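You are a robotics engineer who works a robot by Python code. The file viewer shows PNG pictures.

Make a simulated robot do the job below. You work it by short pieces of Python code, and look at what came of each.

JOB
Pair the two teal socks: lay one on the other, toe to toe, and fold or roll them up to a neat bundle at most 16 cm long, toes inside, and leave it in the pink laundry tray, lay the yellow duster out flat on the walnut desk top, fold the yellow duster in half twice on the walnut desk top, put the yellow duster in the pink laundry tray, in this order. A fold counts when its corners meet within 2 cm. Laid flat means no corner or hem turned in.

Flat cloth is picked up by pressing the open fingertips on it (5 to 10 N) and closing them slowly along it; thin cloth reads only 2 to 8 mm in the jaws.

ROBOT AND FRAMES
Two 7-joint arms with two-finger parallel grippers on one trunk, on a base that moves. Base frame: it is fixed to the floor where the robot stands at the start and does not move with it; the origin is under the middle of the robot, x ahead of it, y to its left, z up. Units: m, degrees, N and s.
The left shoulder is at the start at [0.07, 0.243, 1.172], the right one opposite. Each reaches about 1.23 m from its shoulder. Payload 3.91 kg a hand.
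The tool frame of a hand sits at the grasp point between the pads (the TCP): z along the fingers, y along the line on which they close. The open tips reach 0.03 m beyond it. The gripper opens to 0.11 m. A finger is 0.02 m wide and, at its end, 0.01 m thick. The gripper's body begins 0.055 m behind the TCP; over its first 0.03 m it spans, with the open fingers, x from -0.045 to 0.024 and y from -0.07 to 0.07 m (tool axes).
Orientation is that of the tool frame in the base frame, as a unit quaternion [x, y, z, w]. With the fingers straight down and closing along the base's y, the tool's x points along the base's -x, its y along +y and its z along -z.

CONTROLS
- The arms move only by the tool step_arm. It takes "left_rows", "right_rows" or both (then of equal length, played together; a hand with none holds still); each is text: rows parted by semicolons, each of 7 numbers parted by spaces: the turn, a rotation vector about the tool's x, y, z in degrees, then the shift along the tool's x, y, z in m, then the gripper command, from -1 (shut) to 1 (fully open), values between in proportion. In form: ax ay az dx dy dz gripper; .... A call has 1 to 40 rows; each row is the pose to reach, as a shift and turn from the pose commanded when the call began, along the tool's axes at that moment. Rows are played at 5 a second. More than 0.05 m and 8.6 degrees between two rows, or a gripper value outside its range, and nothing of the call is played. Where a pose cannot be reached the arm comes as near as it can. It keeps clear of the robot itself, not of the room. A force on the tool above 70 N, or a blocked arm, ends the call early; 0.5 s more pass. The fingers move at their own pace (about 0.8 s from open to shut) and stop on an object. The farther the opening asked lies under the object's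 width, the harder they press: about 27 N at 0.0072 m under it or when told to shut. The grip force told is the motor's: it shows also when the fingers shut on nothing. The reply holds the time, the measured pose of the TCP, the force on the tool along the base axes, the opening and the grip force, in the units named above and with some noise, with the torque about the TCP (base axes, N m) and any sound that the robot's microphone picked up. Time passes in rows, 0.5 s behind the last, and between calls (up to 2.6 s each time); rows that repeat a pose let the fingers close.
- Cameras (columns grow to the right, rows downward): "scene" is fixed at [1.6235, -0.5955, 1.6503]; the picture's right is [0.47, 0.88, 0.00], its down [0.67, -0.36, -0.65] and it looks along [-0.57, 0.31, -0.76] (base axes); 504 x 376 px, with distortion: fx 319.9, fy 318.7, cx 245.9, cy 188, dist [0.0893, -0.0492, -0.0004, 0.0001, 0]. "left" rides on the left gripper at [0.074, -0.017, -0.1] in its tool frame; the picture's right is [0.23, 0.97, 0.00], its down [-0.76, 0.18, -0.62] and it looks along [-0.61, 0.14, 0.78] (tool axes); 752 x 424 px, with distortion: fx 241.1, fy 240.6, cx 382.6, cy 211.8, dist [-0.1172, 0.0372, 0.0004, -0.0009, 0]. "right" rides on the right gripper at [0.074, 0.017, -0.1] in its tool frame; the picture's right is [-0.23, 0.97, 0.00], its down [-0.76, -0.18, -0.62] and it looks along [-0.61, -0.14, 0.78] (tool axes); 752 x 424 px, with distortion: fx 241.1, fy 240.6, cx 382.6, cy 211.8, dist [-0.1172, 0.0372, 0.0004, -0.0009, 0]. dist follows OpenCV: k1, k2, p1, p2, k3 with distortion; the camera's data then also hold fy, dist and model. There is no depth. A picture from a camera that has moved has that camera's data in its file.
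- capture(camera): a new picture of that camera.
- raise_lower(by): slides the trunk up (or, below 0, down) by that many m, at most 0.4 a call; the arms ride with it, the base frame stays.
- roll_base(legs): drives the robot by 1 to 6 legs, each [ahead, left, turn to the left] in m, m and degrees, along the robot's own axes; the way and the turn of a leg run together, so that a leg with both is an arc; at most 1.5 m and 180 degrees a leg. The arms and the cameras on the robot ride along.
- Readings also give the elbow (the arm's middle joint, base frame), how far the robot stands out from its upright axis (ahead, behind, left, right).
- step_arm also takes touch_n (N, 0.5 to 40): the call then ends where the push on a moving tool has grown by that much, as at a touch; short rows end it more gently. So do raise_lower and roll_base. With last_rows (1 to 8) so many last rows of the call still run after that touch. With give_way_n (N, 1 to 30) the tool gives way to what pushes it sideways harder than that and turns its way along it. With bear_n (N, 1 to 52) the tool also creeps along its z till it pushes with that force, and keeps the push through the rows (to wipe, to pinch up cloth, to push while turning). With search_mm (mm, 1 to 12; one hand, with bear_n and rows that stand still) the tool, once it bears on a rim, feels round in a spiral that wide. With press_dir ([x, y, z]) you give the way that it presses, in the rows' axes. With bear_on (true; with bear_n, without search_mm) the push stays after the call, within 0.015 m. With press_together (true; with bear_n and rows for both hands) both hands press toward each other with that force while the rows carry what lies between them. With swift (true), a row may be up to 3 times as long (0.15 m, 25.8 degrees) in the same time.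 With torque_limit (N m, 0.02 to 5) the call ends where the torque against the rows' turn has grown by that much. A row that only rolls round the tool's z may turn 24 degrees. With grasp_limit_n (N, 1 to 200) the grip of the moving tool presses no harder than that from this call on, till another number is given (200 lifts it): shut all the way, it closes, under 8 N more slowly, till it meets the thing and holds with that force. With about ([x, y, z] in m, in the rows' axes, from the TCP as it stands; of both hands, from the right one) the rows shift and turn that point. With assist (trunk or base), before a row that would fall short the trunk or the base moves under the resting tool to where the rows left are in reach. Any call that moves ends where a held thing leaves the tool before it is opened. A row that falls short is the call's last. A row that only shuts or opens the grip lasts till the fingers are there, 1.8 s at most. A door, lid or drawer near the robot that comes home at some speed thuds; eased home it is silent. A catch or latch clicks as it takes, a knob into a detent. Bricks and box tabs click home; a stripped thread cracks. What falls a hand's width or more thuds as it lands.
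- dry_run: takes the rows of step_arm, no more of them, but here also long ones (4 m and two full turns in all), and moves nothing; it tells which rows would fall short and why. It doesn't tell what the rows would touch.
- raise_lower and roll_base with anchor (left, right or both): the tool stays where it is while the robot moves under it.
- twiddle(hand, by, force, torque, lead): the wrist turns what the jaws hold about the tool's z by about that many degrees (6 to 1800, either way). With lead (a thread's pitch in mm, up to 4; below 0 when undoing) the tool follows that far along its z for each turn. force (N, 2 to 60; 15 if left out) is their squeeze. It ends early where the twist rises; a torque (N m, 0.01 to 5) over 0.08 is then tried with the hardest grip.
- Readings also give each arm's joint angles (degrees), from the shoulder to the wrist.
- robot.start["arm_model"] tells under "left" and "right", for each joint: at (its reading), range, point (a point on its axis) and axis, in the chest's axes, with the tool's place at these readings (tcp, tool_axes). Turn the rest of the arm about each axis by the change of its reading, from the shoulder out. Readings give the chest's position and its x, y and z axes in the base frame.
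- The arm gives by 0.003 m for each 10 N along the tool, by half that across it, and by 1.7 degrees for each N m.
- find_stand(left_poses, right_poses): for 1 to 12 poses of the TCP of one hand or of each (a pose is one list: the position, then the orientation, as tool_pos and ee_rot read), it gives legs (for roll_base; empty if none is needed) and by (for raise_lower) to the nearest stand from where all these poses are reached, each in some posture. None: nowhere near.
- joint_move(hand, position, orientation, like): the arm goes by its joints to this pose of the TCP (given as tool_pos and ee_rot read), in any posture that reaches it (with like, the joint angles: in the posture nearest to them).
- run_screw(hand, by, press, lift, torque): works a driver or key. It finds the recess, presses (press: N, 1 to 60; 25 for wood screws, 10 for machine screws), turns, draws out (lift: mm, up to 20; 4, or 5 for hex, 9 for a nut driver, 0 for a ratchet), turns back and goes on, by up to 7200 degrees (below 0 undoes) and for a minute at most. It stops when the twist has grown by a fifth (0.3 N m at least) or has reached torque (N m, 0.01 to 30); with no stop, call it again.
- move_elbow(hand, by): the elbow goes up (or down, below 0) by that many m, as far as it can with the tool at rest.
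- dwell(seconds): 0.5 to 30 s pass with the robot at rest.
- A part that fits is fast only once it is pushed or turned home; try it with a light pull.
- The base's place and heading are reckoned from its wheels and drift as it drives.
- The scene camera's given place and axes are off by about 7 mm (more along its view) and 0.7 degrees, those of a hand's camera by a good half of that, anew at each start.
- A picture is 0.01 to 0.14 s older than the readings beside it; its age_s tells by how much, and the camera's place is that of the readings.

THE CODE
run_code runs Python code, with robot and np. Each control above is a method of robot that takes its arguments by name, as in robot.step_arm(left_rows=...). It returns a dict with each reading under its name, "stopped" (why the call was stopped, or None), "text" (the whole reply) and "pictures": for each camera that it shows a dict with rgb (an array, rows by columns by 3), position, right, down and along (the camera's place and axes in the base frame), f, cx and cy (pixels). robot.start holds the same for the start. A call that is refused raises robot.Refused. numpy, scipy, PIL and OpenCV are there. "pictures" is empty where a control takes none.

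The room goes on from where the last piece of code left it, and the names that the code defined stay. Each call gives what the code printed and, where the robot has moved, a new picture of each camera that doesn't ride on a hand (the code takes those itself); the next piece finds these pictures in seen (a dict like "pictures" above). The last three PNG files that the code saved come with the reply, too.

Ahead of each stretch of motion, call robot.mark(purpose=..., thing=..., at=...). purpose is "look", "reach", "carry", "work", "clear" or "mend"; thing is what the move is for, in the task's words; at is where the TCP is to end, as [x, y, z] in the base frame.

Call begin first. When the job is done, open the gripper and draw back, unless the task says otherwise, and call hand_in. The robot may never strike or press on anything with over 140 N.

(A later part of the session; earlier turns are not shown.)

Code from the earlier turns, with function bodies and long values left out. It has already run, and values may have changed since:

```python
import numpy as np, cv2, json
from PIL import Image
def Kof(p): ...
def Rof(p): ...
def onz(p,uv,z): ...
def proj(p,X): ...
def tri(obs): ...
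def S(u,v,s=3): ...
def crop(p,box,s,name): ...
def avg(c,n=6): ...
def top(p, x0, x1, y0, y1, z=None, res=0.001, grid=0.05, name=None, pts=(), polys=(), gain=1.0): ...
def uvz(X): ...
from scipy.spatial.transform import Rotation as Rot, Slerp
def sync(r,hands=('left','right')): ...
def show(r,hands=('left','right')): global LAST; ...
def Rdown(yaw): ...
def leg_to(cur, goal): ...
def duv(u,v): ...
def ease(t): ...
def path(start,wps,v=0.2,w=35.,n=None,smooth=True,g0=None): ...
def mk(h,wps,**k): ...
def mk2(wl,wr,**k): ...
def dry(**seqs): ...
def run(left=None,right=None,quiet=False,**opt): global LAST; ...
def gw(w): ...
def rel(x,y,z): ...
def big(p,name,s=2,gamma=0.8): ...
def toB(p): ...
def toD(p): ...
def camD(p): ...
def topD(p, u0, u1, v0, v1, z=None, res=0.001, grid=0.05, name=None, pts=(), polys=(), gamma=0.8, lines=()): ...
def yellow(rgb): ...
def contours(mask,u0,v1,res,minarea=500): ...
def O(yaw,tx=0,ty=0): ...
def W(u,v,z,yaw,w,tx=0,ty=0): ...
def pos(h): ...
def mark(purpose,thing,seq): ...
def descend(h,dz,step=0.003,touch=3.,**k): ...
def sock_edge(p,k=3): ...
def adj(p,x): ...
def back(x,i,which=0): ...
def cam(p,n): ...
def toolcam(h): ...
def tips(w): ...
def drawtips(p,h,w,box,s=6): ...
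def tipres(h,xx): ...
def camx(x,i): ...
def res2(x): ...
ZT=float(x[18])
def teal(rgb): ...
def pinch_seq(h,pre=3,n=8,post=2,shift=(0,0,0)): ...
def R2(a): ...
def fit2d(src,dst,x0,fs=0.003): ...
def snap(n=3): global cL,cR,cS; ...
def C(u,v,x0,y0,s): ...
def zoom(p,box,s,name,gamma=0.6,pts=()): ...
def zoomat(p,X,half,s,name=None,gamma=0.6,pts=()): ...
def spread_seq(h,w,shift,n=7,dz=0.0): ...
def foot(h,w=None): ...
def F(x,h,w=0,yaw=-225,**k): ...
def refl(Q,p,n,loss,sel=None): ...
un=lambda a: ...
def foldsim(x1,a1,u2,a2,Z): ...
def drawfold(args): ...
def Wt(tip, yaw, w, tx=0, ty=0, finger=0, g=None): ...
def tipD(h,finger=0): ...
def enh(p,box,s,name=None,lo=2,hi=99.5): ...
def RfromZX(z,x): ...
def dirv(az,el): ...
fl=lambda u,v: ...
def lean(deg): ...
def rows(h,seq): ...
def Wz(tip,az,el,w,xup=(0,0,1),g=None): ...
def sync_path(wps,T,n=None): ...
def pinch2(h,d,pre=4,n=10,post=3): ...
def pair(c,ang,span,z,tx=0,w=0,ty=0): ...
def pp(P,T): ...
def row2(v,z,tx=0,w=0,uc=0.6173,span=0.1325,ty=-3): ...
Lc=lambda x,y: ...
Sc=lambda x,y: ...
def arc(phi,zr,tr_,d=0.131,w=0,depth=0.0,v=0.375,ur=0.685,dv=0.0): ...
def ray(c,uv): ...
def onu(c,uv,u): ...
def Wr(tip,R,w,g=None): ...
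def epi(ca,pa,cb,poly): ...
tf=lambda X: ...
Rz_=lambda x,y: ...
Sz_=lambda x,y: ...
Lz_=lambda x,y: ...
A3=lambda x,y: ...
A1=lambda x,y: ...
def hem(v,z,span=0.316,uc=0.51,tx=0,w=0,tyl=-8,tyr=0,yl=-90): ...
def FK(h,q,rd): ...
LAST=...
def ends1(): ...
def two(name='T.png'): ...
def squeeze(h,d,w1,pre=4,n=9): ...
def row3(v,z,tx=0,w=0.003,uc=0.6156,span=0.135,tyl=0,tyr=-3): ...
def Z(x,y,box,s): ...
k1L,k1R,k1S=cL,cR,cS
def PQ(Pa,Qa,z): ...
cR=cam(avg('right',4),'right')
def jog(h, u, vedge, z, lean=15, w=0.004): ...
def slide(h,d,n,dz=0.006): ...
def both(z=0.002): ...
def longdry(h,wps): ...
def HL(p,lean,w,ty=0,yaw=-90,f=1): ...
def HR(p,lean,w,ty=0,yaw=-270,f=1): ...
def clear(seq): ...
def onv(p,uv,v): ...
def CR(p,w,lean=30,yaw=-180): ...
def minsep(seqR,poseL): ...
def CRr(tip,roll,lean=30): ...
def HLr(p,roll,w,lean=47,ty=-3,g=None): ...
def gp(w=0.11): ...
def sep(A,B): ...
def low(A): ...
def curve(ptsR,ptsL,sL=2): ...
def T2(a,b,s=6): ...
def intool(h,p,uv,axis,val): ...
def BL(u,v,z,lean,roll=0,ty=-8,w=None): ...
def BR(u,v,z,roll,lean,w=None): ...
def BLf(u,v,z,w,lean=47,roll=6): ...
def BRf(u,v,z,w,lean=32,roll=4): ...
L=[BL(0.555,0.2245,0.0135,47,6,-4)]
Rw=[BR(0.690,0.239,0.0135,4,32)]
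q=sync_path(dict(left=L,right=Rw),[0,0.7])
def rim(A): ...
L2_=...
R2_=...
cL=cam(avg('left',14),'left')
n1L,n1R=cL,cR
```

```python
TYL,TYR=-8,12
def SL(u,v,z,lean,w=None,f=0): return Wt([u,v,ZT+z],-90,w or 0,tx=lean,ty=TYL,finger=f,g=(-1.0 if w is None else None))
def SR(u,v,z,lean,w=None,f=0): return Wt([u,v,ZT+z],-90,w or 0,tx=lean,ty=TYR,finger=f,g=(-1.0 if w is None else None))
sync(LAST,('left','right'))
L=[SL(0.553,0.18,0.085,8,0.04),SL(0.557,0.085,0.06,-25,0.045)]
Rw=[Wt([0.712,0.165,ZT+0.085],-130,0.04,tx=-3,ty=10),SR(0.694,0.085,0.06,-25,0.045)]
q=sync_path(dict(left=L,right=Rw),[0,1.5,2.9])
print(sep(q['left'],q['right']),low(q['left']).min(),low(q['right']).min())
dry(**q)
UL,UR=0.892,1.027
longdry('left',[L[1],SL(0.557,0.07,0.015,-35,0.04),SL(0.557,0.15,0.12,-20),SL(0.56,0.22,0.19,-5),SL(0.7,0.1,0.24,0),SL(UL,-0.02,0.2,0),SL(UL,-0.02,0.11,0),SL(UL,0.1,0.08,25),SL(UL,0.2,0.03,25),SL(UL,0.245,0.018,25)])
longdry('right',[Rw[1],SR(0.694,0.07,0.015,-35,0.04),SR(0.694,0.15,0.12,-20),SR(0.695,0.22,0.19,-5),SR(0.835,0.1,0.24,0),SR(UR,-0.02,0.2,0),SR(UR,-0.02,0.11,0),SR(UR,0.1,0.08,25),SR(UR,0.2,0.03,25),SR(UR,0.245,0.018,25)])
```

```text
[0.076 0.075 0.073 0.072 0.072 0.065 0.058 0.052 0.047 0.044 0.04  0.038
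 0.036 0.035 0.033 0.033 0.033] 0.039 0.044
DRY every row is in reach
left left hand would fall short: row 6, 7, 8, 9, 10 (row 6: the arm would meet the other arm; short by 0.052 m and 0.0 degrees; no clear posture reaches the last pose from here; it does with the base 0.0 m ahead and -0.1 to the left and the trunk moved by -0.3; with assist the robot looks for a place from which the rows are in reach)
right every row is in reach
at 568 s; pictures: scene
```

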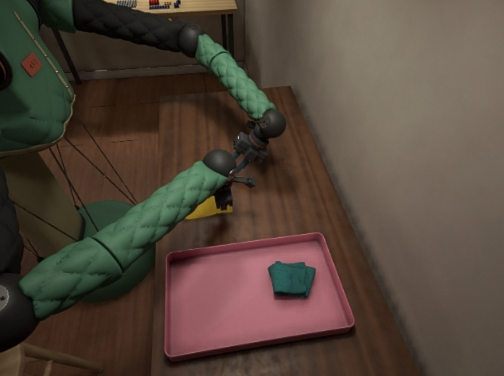

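```python
def longdry2(A,B):
    r=robot.dry_run(left_rows=rows('left',A),right_rows=rows('right',B)); print(r['text'][:1200])
def pr(u,v,z,lean,sp=0.136,w=None): return SL(u,v,z,lean,w),SR(u+sp,v,z,lean,w)
for UL,vend,ln in ((0.892,0.245,25),(0.885,0.24,15)):
    P=[(L[0],Rw[0]),(L[1],Rw[1]),pr(0.557,0.07,0.015,-35),pr(0.557,0.15,0.12,-20),pr(0.56,0.22,0.19,-5),pr(0.7,0.1,0.24,0),pr(UL,-0.02,0.2,0),pr(UL,-0.02,0.11,0),pr(UL,0.1,0.08,ln),pr(UL,0.2,0.03,ln),pr(UL,vend,0.018,ln)]
    longdry2([p[0] for p in P],[p[1] for p in P])
print(LAST['chest position'],toD(np.array(LAST['chest position'])), [k for k in LAST.keys()])
```

```text
left hand would fall short: row 7, 8, 9, 10, 11 (row 7: joint 2 at its end (1 is at the shoulder); short by 0.034 m and 0.0 degrees; no clear posture reaches the last pose from here; it does with the base 0.0 m ahead and -0.1 to the left and the trunk moved by -0.3; with assist the robot looks for a place from which the rows are in reach)
left hand would fall short: row 7, 8, 9, 10, 11 (row 7: joint 2 at its end (1 is at the shoulder); short by 0.027 m and 0.0 degrees; no clear posture reaches the last pose from here; it does with the base 0.0 m ahead and -0.2 to the left; with assist the robot looks for a place from which the rows are in reach)
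[0.5063, -0.8387, 1.2259] [ 0.35254182 -0.40590612  1.2259    ] ['stopped', 'text', 't', 'left_tool_pos', 'left_ee_rot', 'left_contact_force', 'left_torque', 'left_width', 'left_grasp_force', 'left_joint angles', 'left_elbow', 'right_tool_pos', 'right_ee_rot', 'right_contact_force', 'right_torque', 'right_width', 'right_grasp_force', 'right_joint angles', 'right_elbow', "left joints allow a turn about the tool's z of", "right joints allow a turn about the tool's z of", 'trunk travel left (down, up)', 'robot x, y, heading', 'stands out', 'chest position', 'chest axes', 'stops so far', 'pictures']
at 568 s; pictures: scene
```

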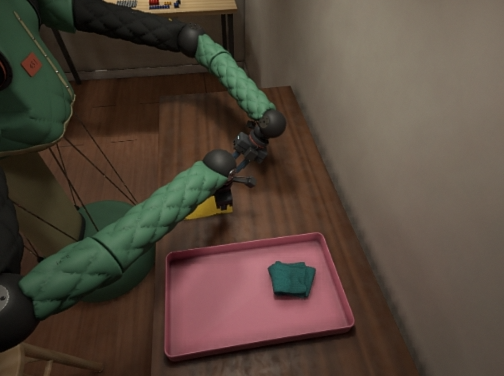

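```python
print(LAST['stands out'],LAST['trunk travel left (down, up)'])
cS=cam(avg('scene',6),'scene')
big(cS,'S.png',3,0.6)
topD(cS,-0.3,1.3,-0.9,0.3,z=0.12,res=0.0016,gamma=0.6,grid=0.1,name='A.png')
topD(k1R,-0.3,1.3,-0.9,0.3,z=0.12,res=0.002,gamma=0.6,grid=0.1); a=topD.im
topD(k1L,0.3,1.9,-0.9,0.3,z=0.0,res=0.002,gamma=0.7,grid=0.1); b=topD.im
Image.fromarray(np.hstack([a,b])).save('B.png')
```

```text
[0.894, 0.27, 0.324, 0.834] [-0.672, 0.268]
at 568 s; pictures: S.png, A.png, B.png
```

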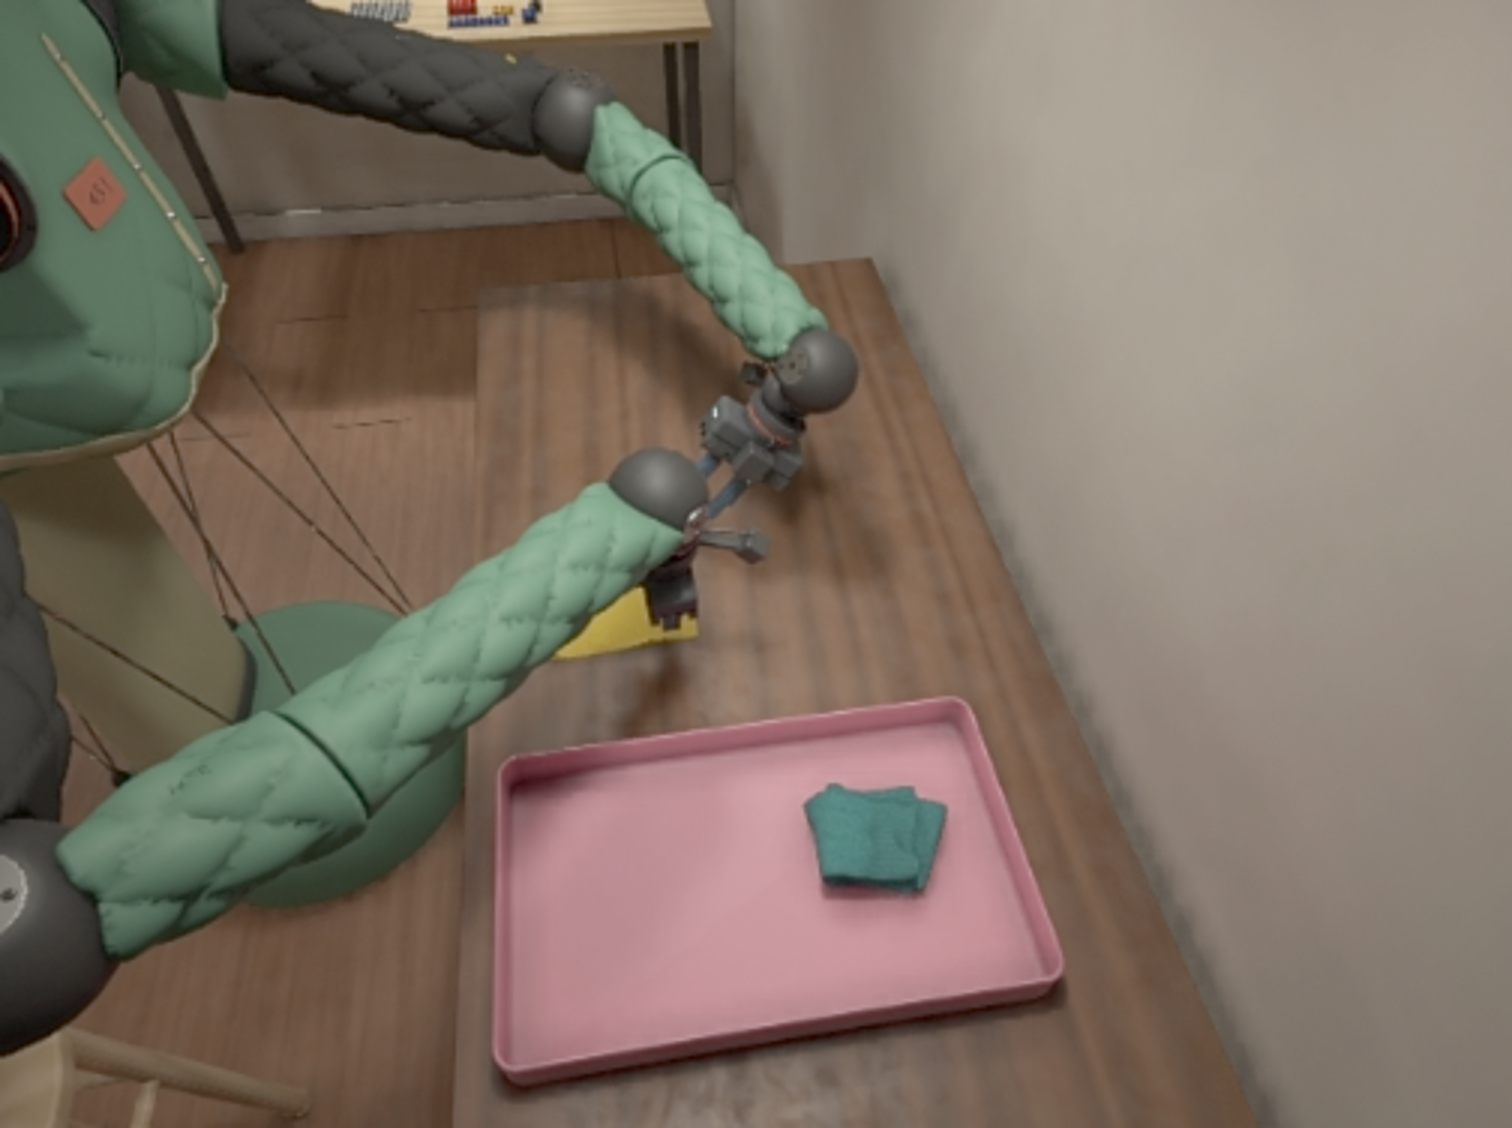

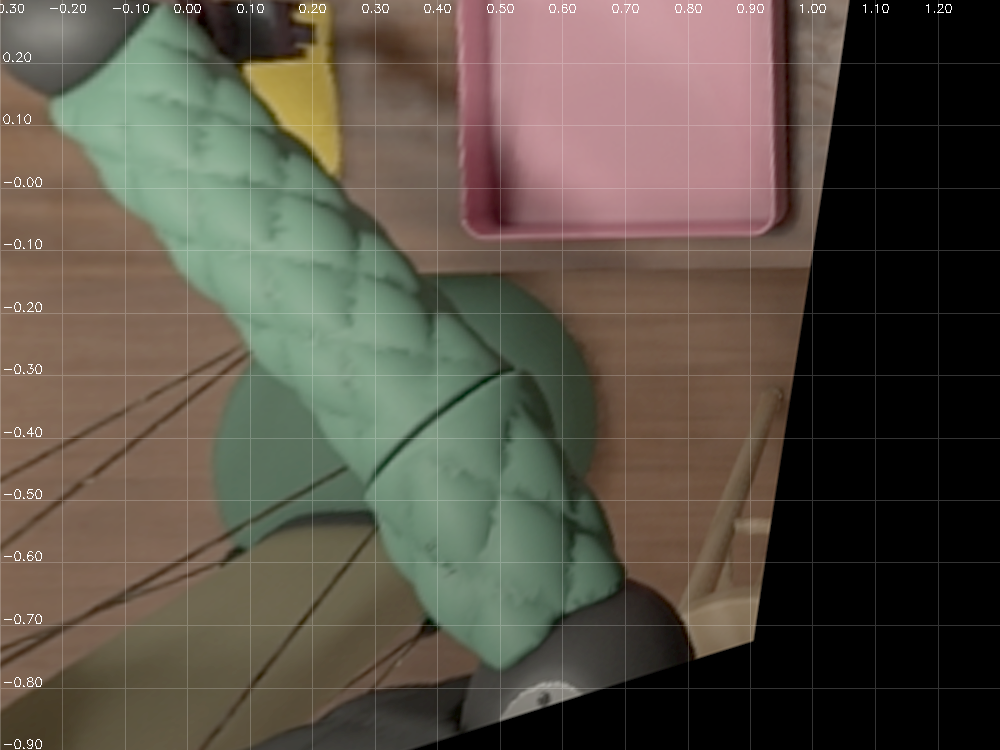

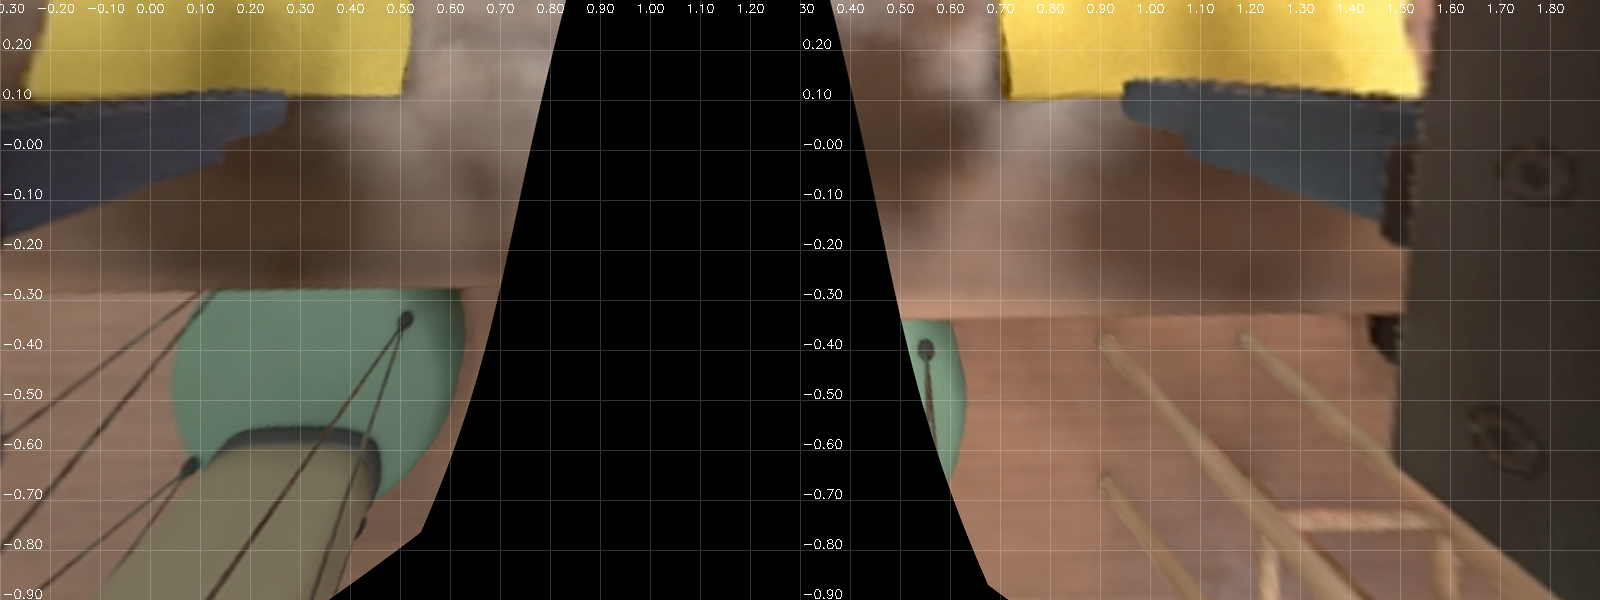

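```python
bc=np.array([0.4954,-0.8486,0])
def unturn(a,th):
    Q=Rot.from_euler('z',th,degrees=True); return (bc+Q.apply(a[0]-bc),Q*a[1],a[2])
UL=0.895
for th in (18,24,30):
    P=[(L[0],Rw[0]),(L[1],Rw[1]),pr(0.557,0.07,0.015,-35),pr(0.557,0.12,0.12,-20),pr(0.56,0.16,0.23,-5)]
    P+=[tuple(unturn(a,th) for a in p) for p in (pr(UL,-0.02,0.2,0),pr(UL,-0.02,0.11,0),pr(UL,0.1,0.08,30),pr(UL,0.2,0.03,32),pr(UL,0.25,0.018,32))]
    print(th); longdry2([p[0] for p in P],[p[1] for p in P])
```

```text
18
every row is in reach
24
every row is in reach
30
every row is in reach
at 568 s; pictures: scene
```

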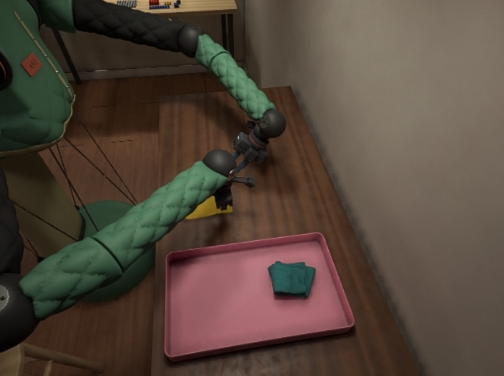

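```python
robot.mark(purpose='reach',thing='yellow duster',at=[round(float(x),4) for x in q['right'][-1][0]])
r=run(**q); print(tipD('left')-[0,0,ZT],tipD('right')-[0,0,ZT],toD(np.array(r['left_elbow'])),toD(np.array(r['right_elbow'])))
snap(8); o1L,o1R,o1S=cL,cR,cS
big(cL,'L.png',2,1.2); big(cR,'R.png',2,0.7); zoomat(cS,[0.615,0.16,ZT],55,9,'S.png',0.8)
```

```text
t 571.7 stopped: None | base [0.4954, -0.8486, 71.3]
  left [0.8509, -0.4522, 0.8706] F [-0.2, -0.6, 0.2] w 0.0451 g 0.0 q [82.1, 6.7, -106.5, 122.9, 47.3, -85.9, 33.7] elb [0.4364, -0.1901, 1.1425]
  right [0.9906, -0.5031, 0.8717] F [-0.3, 1.3, -1.0] w 0.0444 g 0.0 q [54.2, 86.8, -83.2, 143.1, -134.9, 53.5, -18.6] elb [1.2782, -0.979, 1.1919]
   ["left joints allow a turn about the tool's z of: [190.0, -200.0]", "right joints allow a turn about the tool's z of: [190.0, -150.0]", 'stops so far: 1']
[0.55507149 0.08508213 0.06245354] [0.69408058 0.0827424  0.06378843] [0.07349495 0.18375549 1.1425    ] [ 1.127701   -0.28490222  1.1919    ]
at 572 s; pictures: scene, L.png, R.png, S.png
```

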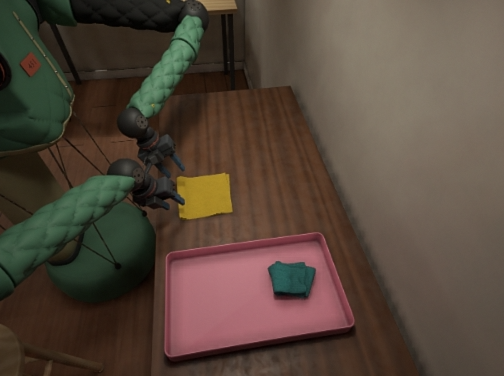

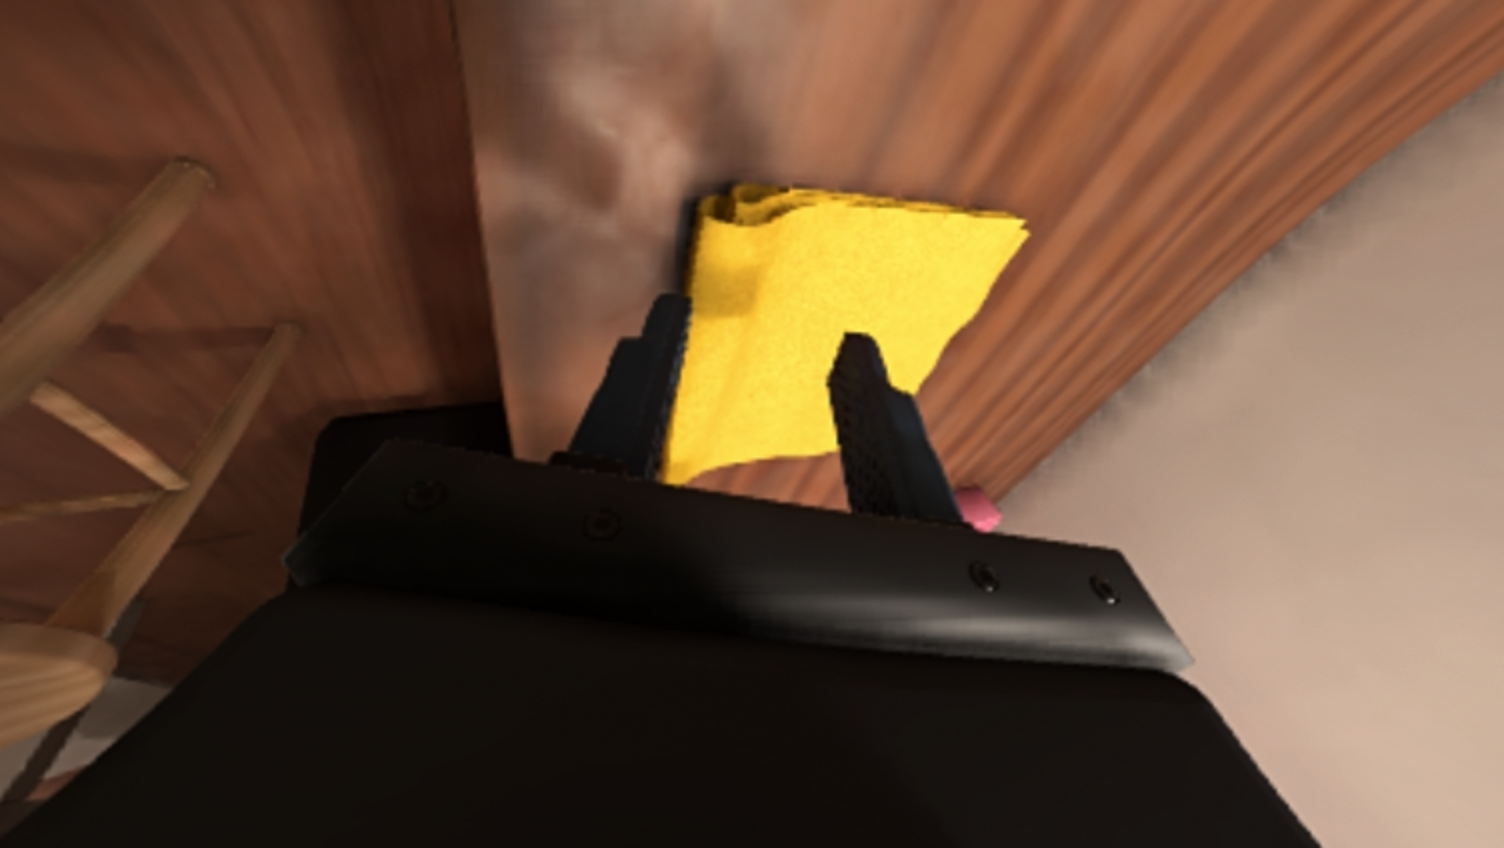

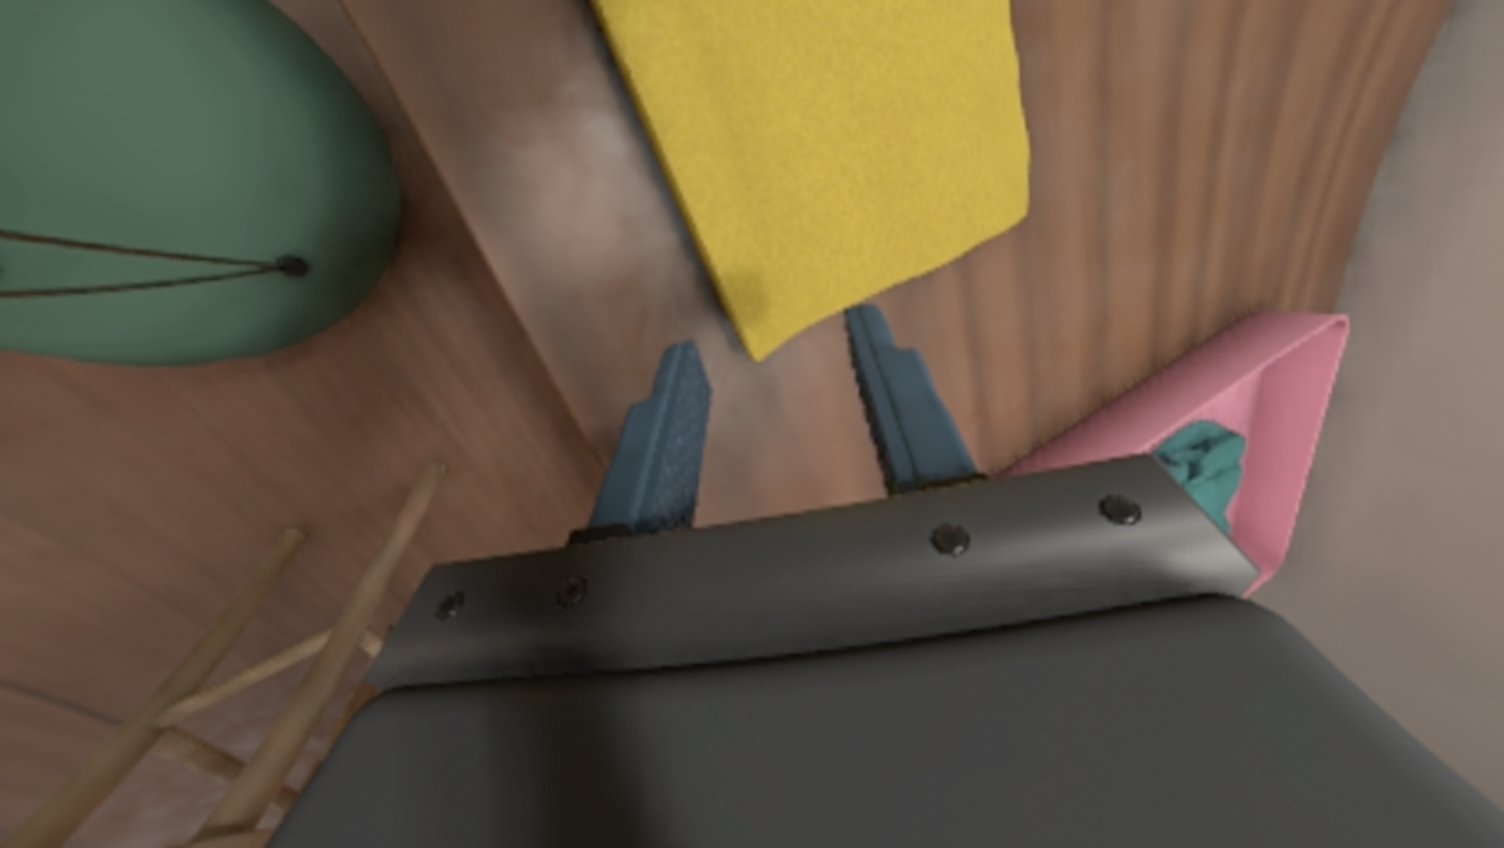

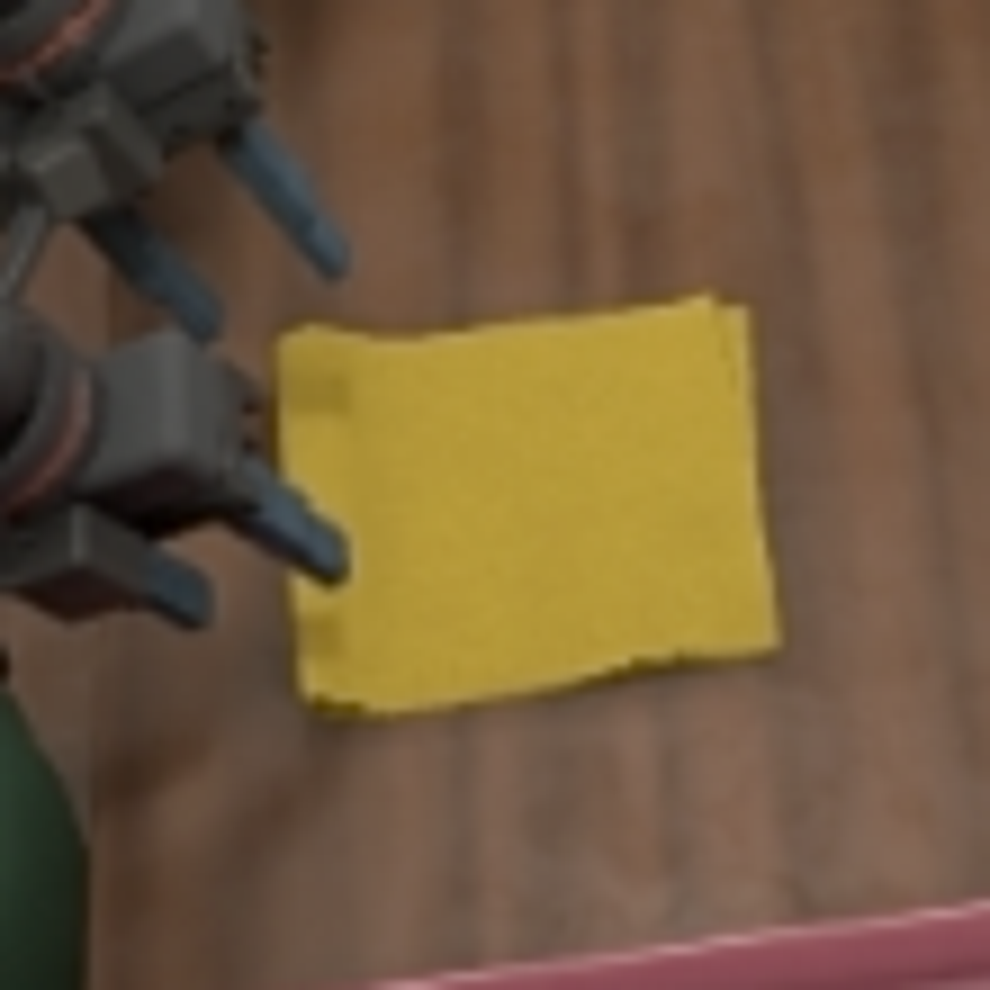

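```python
import inspect
cL=cam(avg('left',6),'left'); cR=cam(avg('right',6),'right'); cS=cam(avg('scene',6),'scene')
from PIL import Image
Image.fromarray(np.clip(cL['rgb'],0,255).astype(np.uint8)).resize((1504,848),Image.LANCZOS).save('L.png')
Image.fromarray(np.clip(cR['rgb'],0,255).astype(np.uint8)).resize((1504,848),Image.LANCZOS).save('R.png')
Image.fromarray(np.clip(cS['rgb'],0,255).astype(np.uint8)).resize((1008,752),Image.LANCZOS).save('S.png')
```

```text
at 572 s; pictures: L.png, R.png, S.png
```

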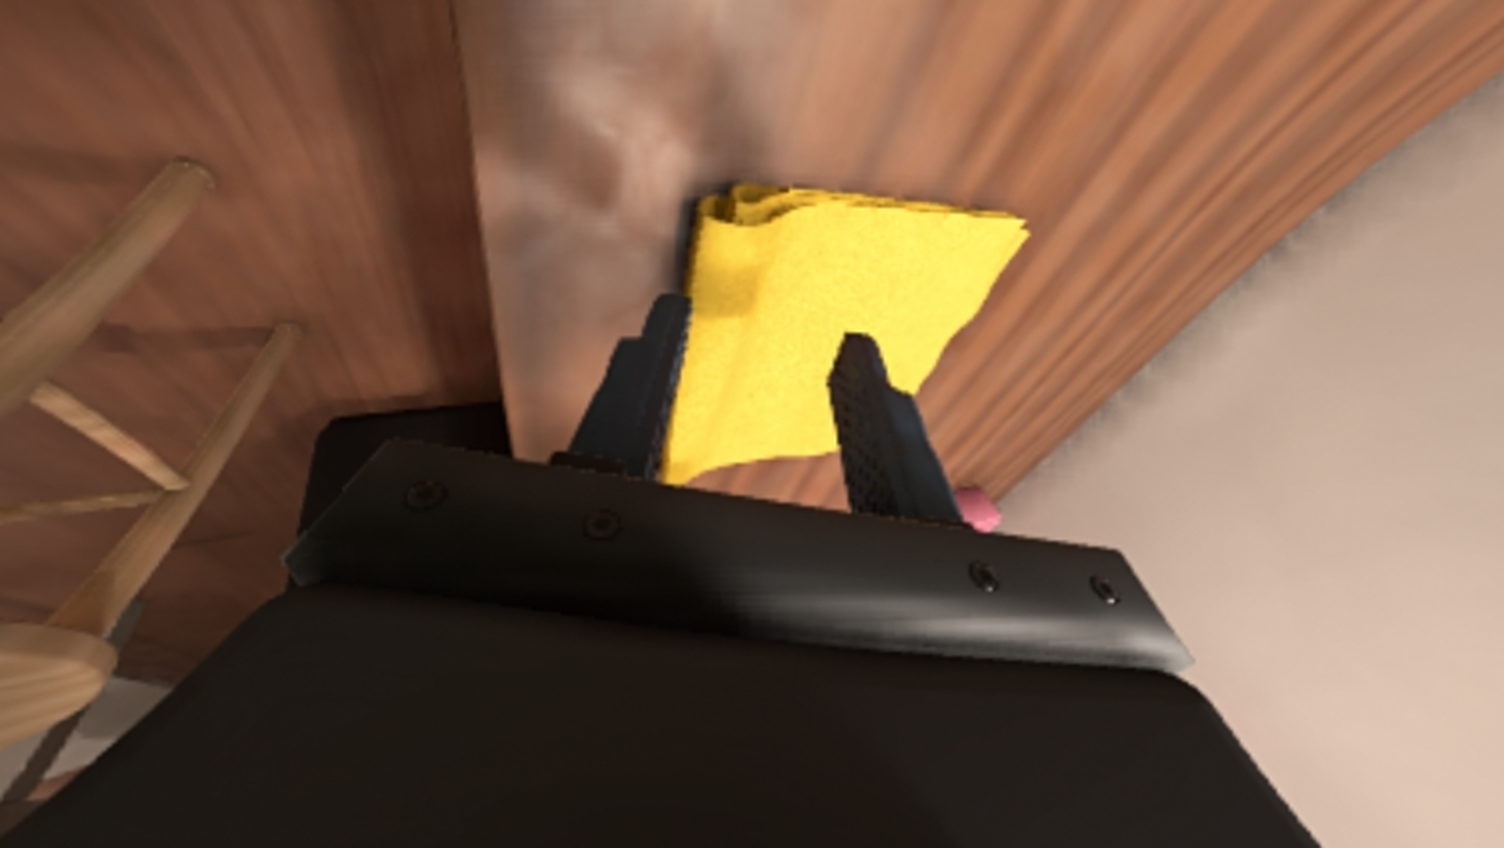

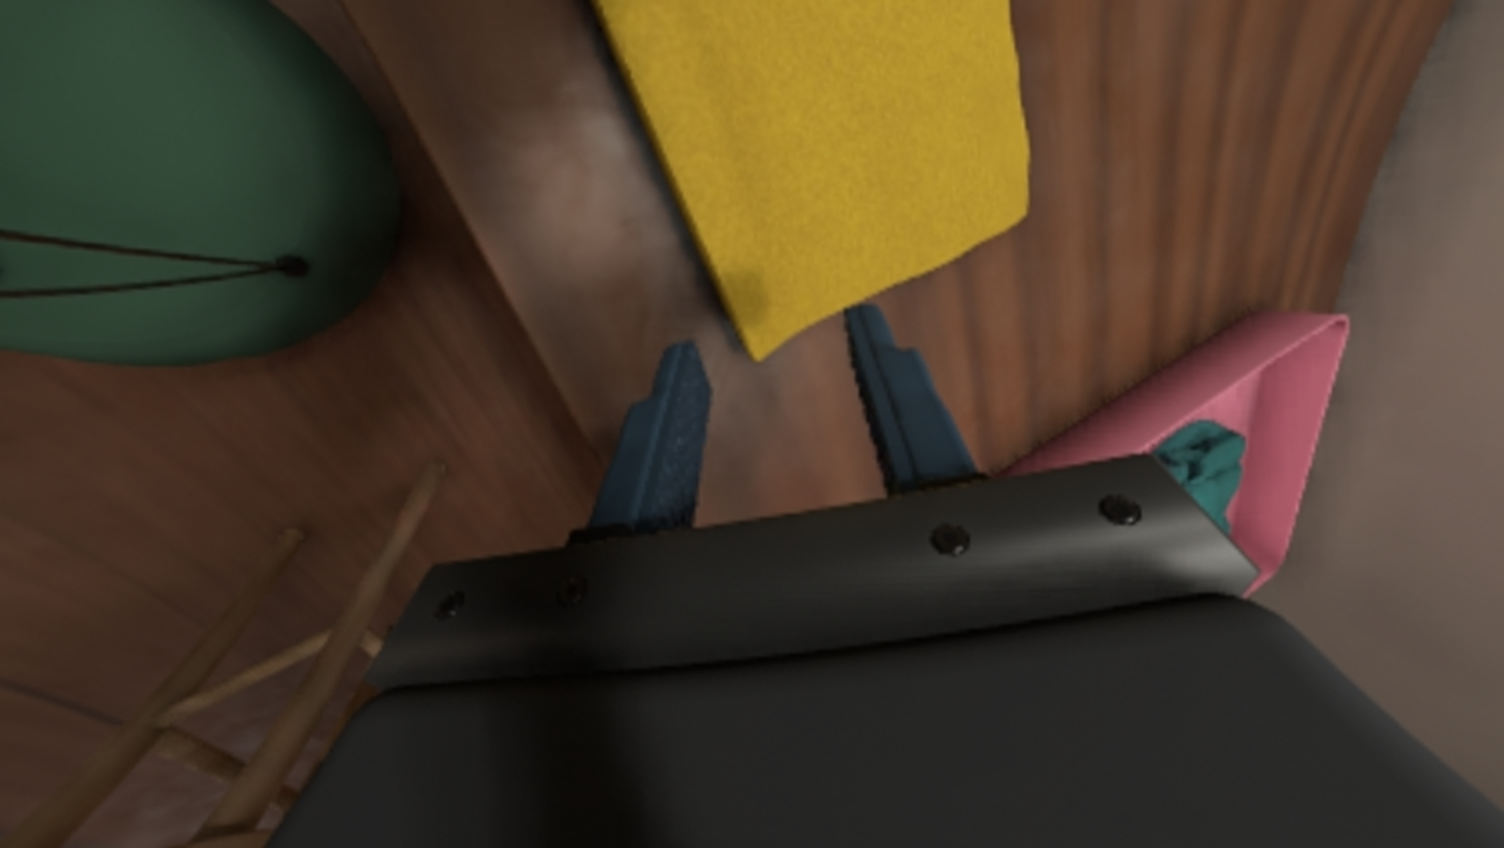

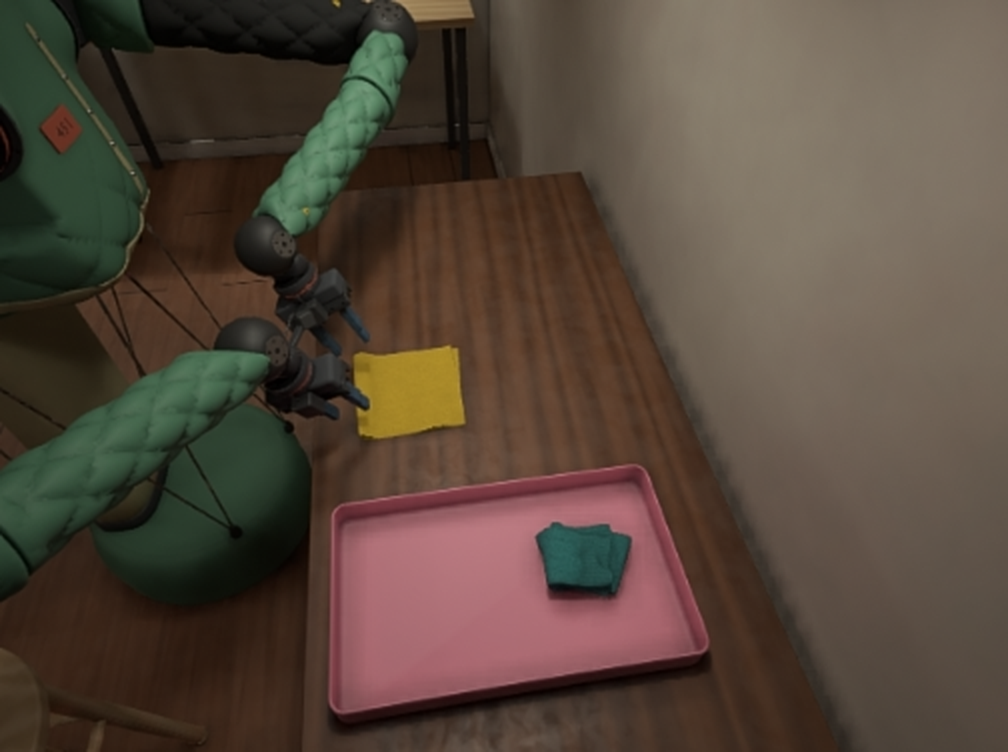

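```python
cL=cam(avg('left',12),'left')
box=(335,80,425,130); s=16
zoom(cL,box,s,'z1.png',gamma=1.0)
box2=(440,85,530,135)
zoom(cL,box2,s,'z2.png',gamma=1.0)
print(toD(np.array(cL['position'])) if 'position' in cL else cL.keys())
print(toD(np.array(n1L['position'])), toD(np.array(n1R['position'])), toD(np.array(cR['position'])))
```

```text
[0.03530414 0.38794755 0.94197393]
[-0.07172067  0.70213967  0.93657339] [0.20492263 0.75031275 0.97117977] [0.19685095 0.47241223 0.98159113]
at 572 s; pictures: z1.png, z2.png
```

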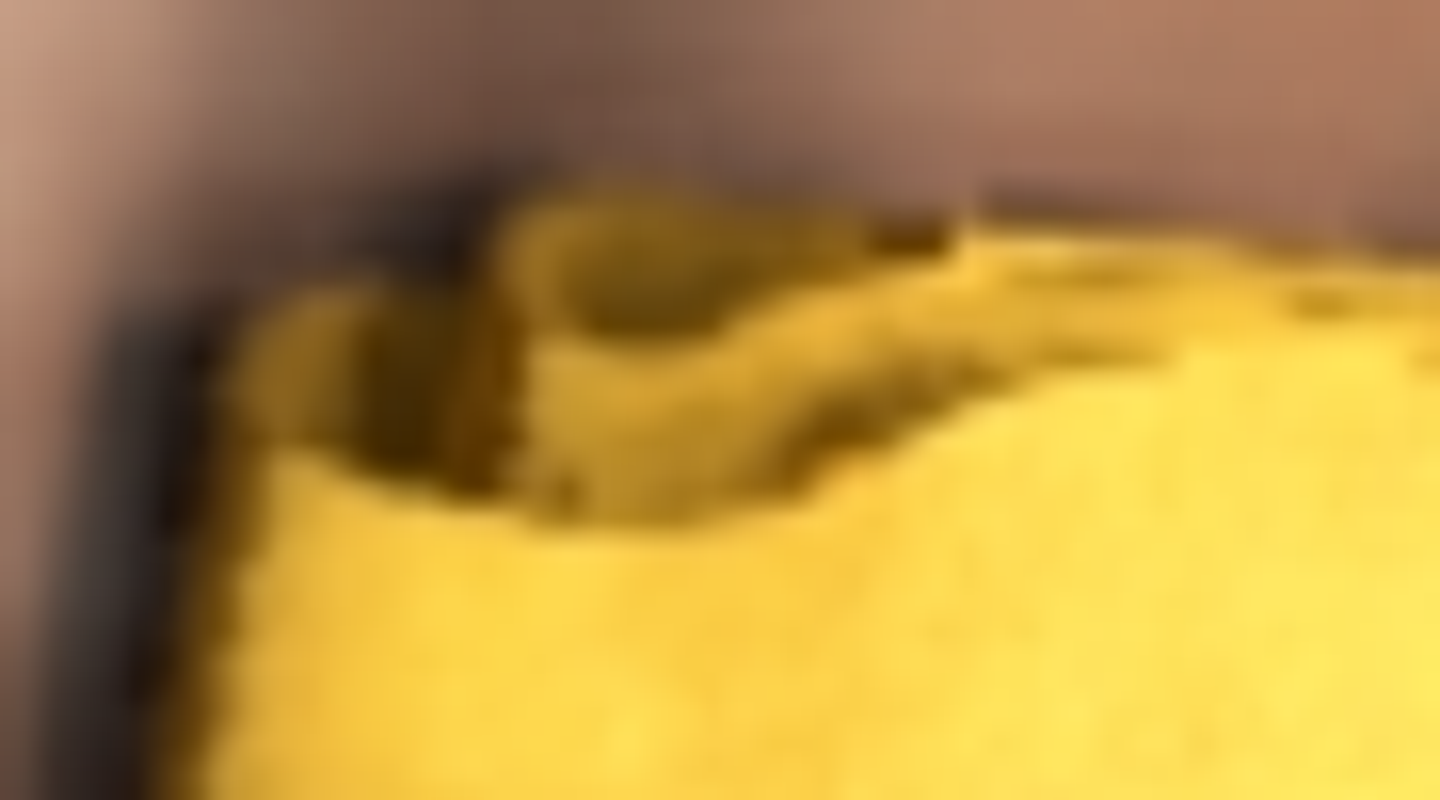

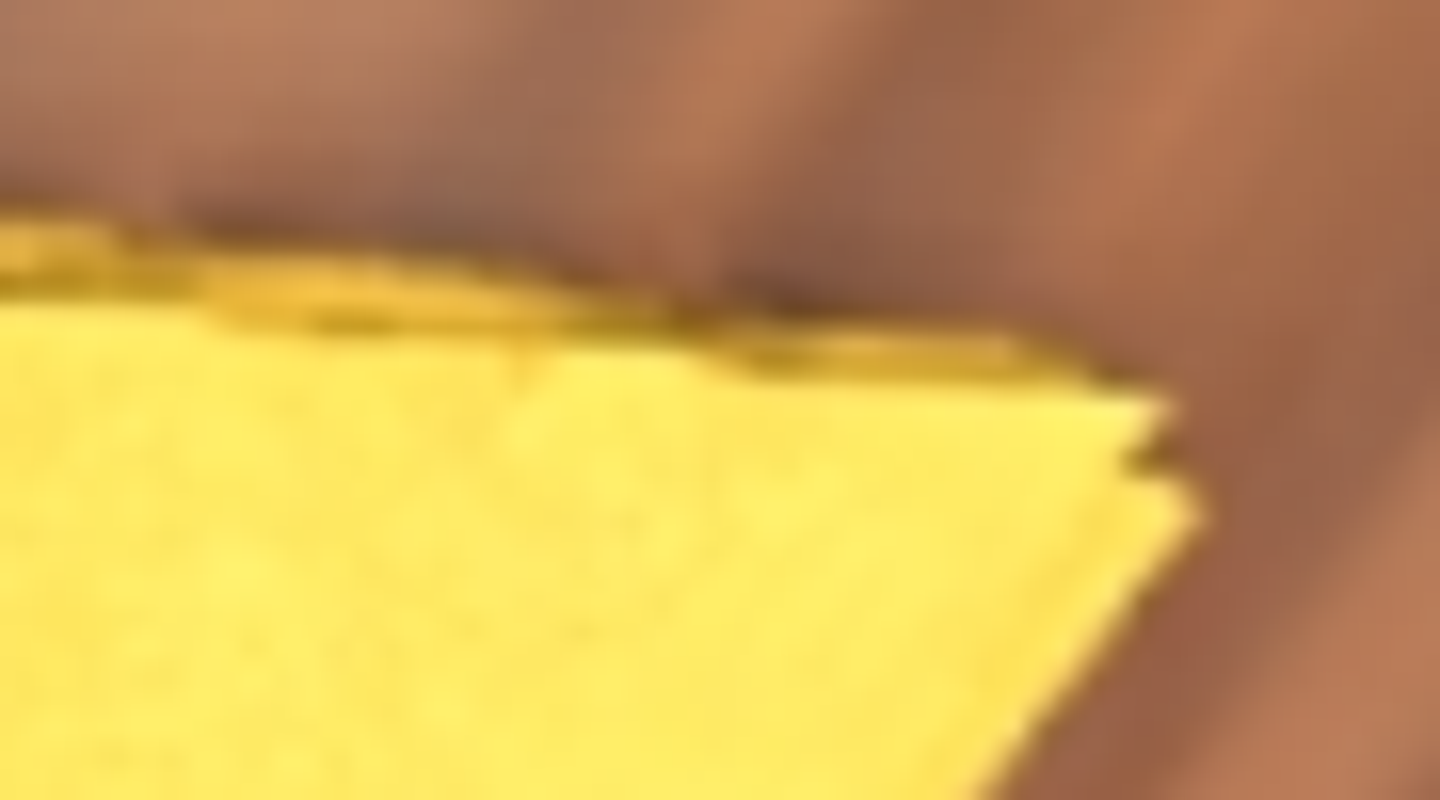

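```python
print(cL['position'], cR['position'], n1L['position'], n1R['position'])
def onu(p,uv,u):
    o,d=np.array(p['position']),None
    a=np.array(onz(p,uv,ZT)); d=a-o
    return o+d*(u-o[0])/d[0]
box=(335,80,425,130); s=16
ob=onz(cL,Z(370,280,box,s),ZT+0.001); ib=onz(cL,Z(640,185,box,s),ZT+0.003)
print('outer bottom',ob,'inner bottom',ib)
for nm,pts,u in [('outer',[(370,280),(290,295),(232,370),(265,445),(400,497),(520,520),(650,527),(800,495),(900,440),(1000,395),(1160,365)],ob[0]),('inner',[(860,225),(720,205),(640,185),(550,195),(498,255),(530,330),(640,347),(730,325),(800,295),(950,255),(1200,235)],ib[0])]:
    print(nm)
    for q in pts:
        X=onu(cL,Z(q[0],q[1],box,s),u); print(q,np.round(X-[0,0,ZT],4))
```

```text
[0.46739212 0.01530795 0.94197393] [0.6477186  0.04202899 0.98159113] [0.46949689 0.34722144 0.93657339] [0.74661545 0.30186214 0.97117977]
outer bottom [[0.53527592 0.08620536 0.78228474]] inner bottom [[0.52868449 0.096932   0.78428474]]
outer
(370, 280) [[ 0.5353 -0.3659  0.4756]]
(290, 295) [[ 0.5353 -0.3659  0.4756]]
(232, 370) [[ 0.5353 -0.3659  0.4756]]
(265, 445) [[ 0.5353 -0.3659  0.4756]]
(400, 497) [[ 0.5353 -0.3659  0.4756]]
(520, 520) [[ 0.5353 -0.3659  0.4756]]
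(650, 527) [[ 0.5353 -0.3659  0.4756]]
(800, 495) [[ 0.5353 -0.3659  0.4756]]
(900, 440) [[ 0.5353 -0.3659  0.4756]]
(1000, 395) [[ 0.5353 -0.3659  0.4756]]
(1160, 365) [[ 0.5353 -0.3659  0.4756]]
inner
(860, 225) [[ 0.5287 -0.3552  0.4776]]
(720, 205) [[ 0.5287 -0.3552  0.4776]]
(640, 185) [[ 0.5287 -0.3552  0.4776]]
(550, 195) [[ 0.5287 -0.3552  0.4776]]
(498, 255) [[ 0.5287 -0.3552  0.4776]]
(530, 330) [[ 0.5287 -0.3552  0.4776]]
(640, 347) [[ 0.5287 -0.3552  0.4776]]
(730, 325) [[ 0.5287 -0.3552  0.4776]]
(800, 295) [[ 0.5287 -0.3552  0.4776]]
(950, 255) [[ 0.5287 -0.3552  0.4776]]
(1200, 235) [[ 0.5287 -0.3552  0.4776]]
at 572 s; pictures: none, as the robot has not moved
```

```python
def onu(p,uv,u):
    o=np.array(p['position'])
    a=np.array(onz(p,uv,ZT)).reshape(-1)[:3]; d=a-o
    return o+d*(u-o[0])/d[0]
ob=onz(cL,Z(370,280,box,s),ZT+0.001).reshape(-1); ib=onz(cL,Z(640,185,box,s),ZT+0.003).reshape(-1)
for nm,pts,u in [('outer',[(370,280),(290,295),(232,370),(265,445),(400,497),(520,520),(650,527),(800,495),(900,440),(1000,395),(1160,365)],ob[0]),('inner',[(860,225),(720,205),(640,185),(550,195),(498,255),(530,330),(640,347),(730,325),(800,295),(950,255),(1200,235)],ib[0])]:
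    print(nm)
    for q in pts:
        X=onu(cL,Z(q[0],q[1],box,s),u); print(q,np.round(X-[0,0,ZT],4))
box2=(440,85,530,135)
for nm,q,z in [('L1',(1180,400),0.007),('L2',(1205,520),0.005),('L3?',(1040,340),0.003),('x',(1100,378),0.002)]:
    print(nm,np.round(onz(cL,Z(q[0],q[1],box2,s),ZT+z),4))
topD(cL,0.50,0.60,0.05,0.29,z=ZT+0.004,res=0.00025,grid=0.02,name='t1.png')
topD(n1L,0.50,0.60,0.05,0.29,z=ZT+0.004,res=0.00025,grid=0.02,name='t2.png')
```

```text
outer
(370, 280) [0.5353 0.0862 0.001 ]
(290, 295) [0.5353 0.0816 0.0035]
(232, 370) [0.5353 0.0763 0.0116]
(265, 445) [0.5353 0.0757 0.0183]
(400, 497) [0.5353 0.0803 0.0219]
(520, 520) [0.5353 0.0853 0.0231]
(650, 527) [0.5353 0.0914 0.0227]
(800, 495) [0.5353 0.1005 0.0184]
(900, 440) [0.5353 0.1086 0.0118]
(1000, 395) [0.5353 0.1169 0.0057]
(1160, 365) [ 5.353e-01  1.292e-01 -2.000e-04]
inner
(860, 225) [0.5287 0.1077 0.0042]
(720, 205) [0.5287 0.1005 0.0041]
(640, 185) [0.5287 0.0969 0.003 ]
(550, 195) [0.5287 0.0916 0.0055]
(498, 255) [0.5287 0.0865 0.0125]
(530, 330) [0.5287 0.0852 0.0196]
(640, 347) [0.5287 0.09   0.0201]
(730, 325) [0.5287 0.0956 0.0169]
(800, 295) [0.5287 0.1007 0.0129]
(950, 255) [0.5287 0.1115 0.0062]
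(1200, 235) [ 0.5287  0.1291 -0.0006]
L1 [[0.5229 0.2506 0.7883]]
L2 [[0.531  0.2642 0.7863]]
L3? [[0.5224 0.2399 0.7843]]
x [[0.5243 0.2492 0.7833]]
at 572 s; pictures: t1.png, t2.png
```

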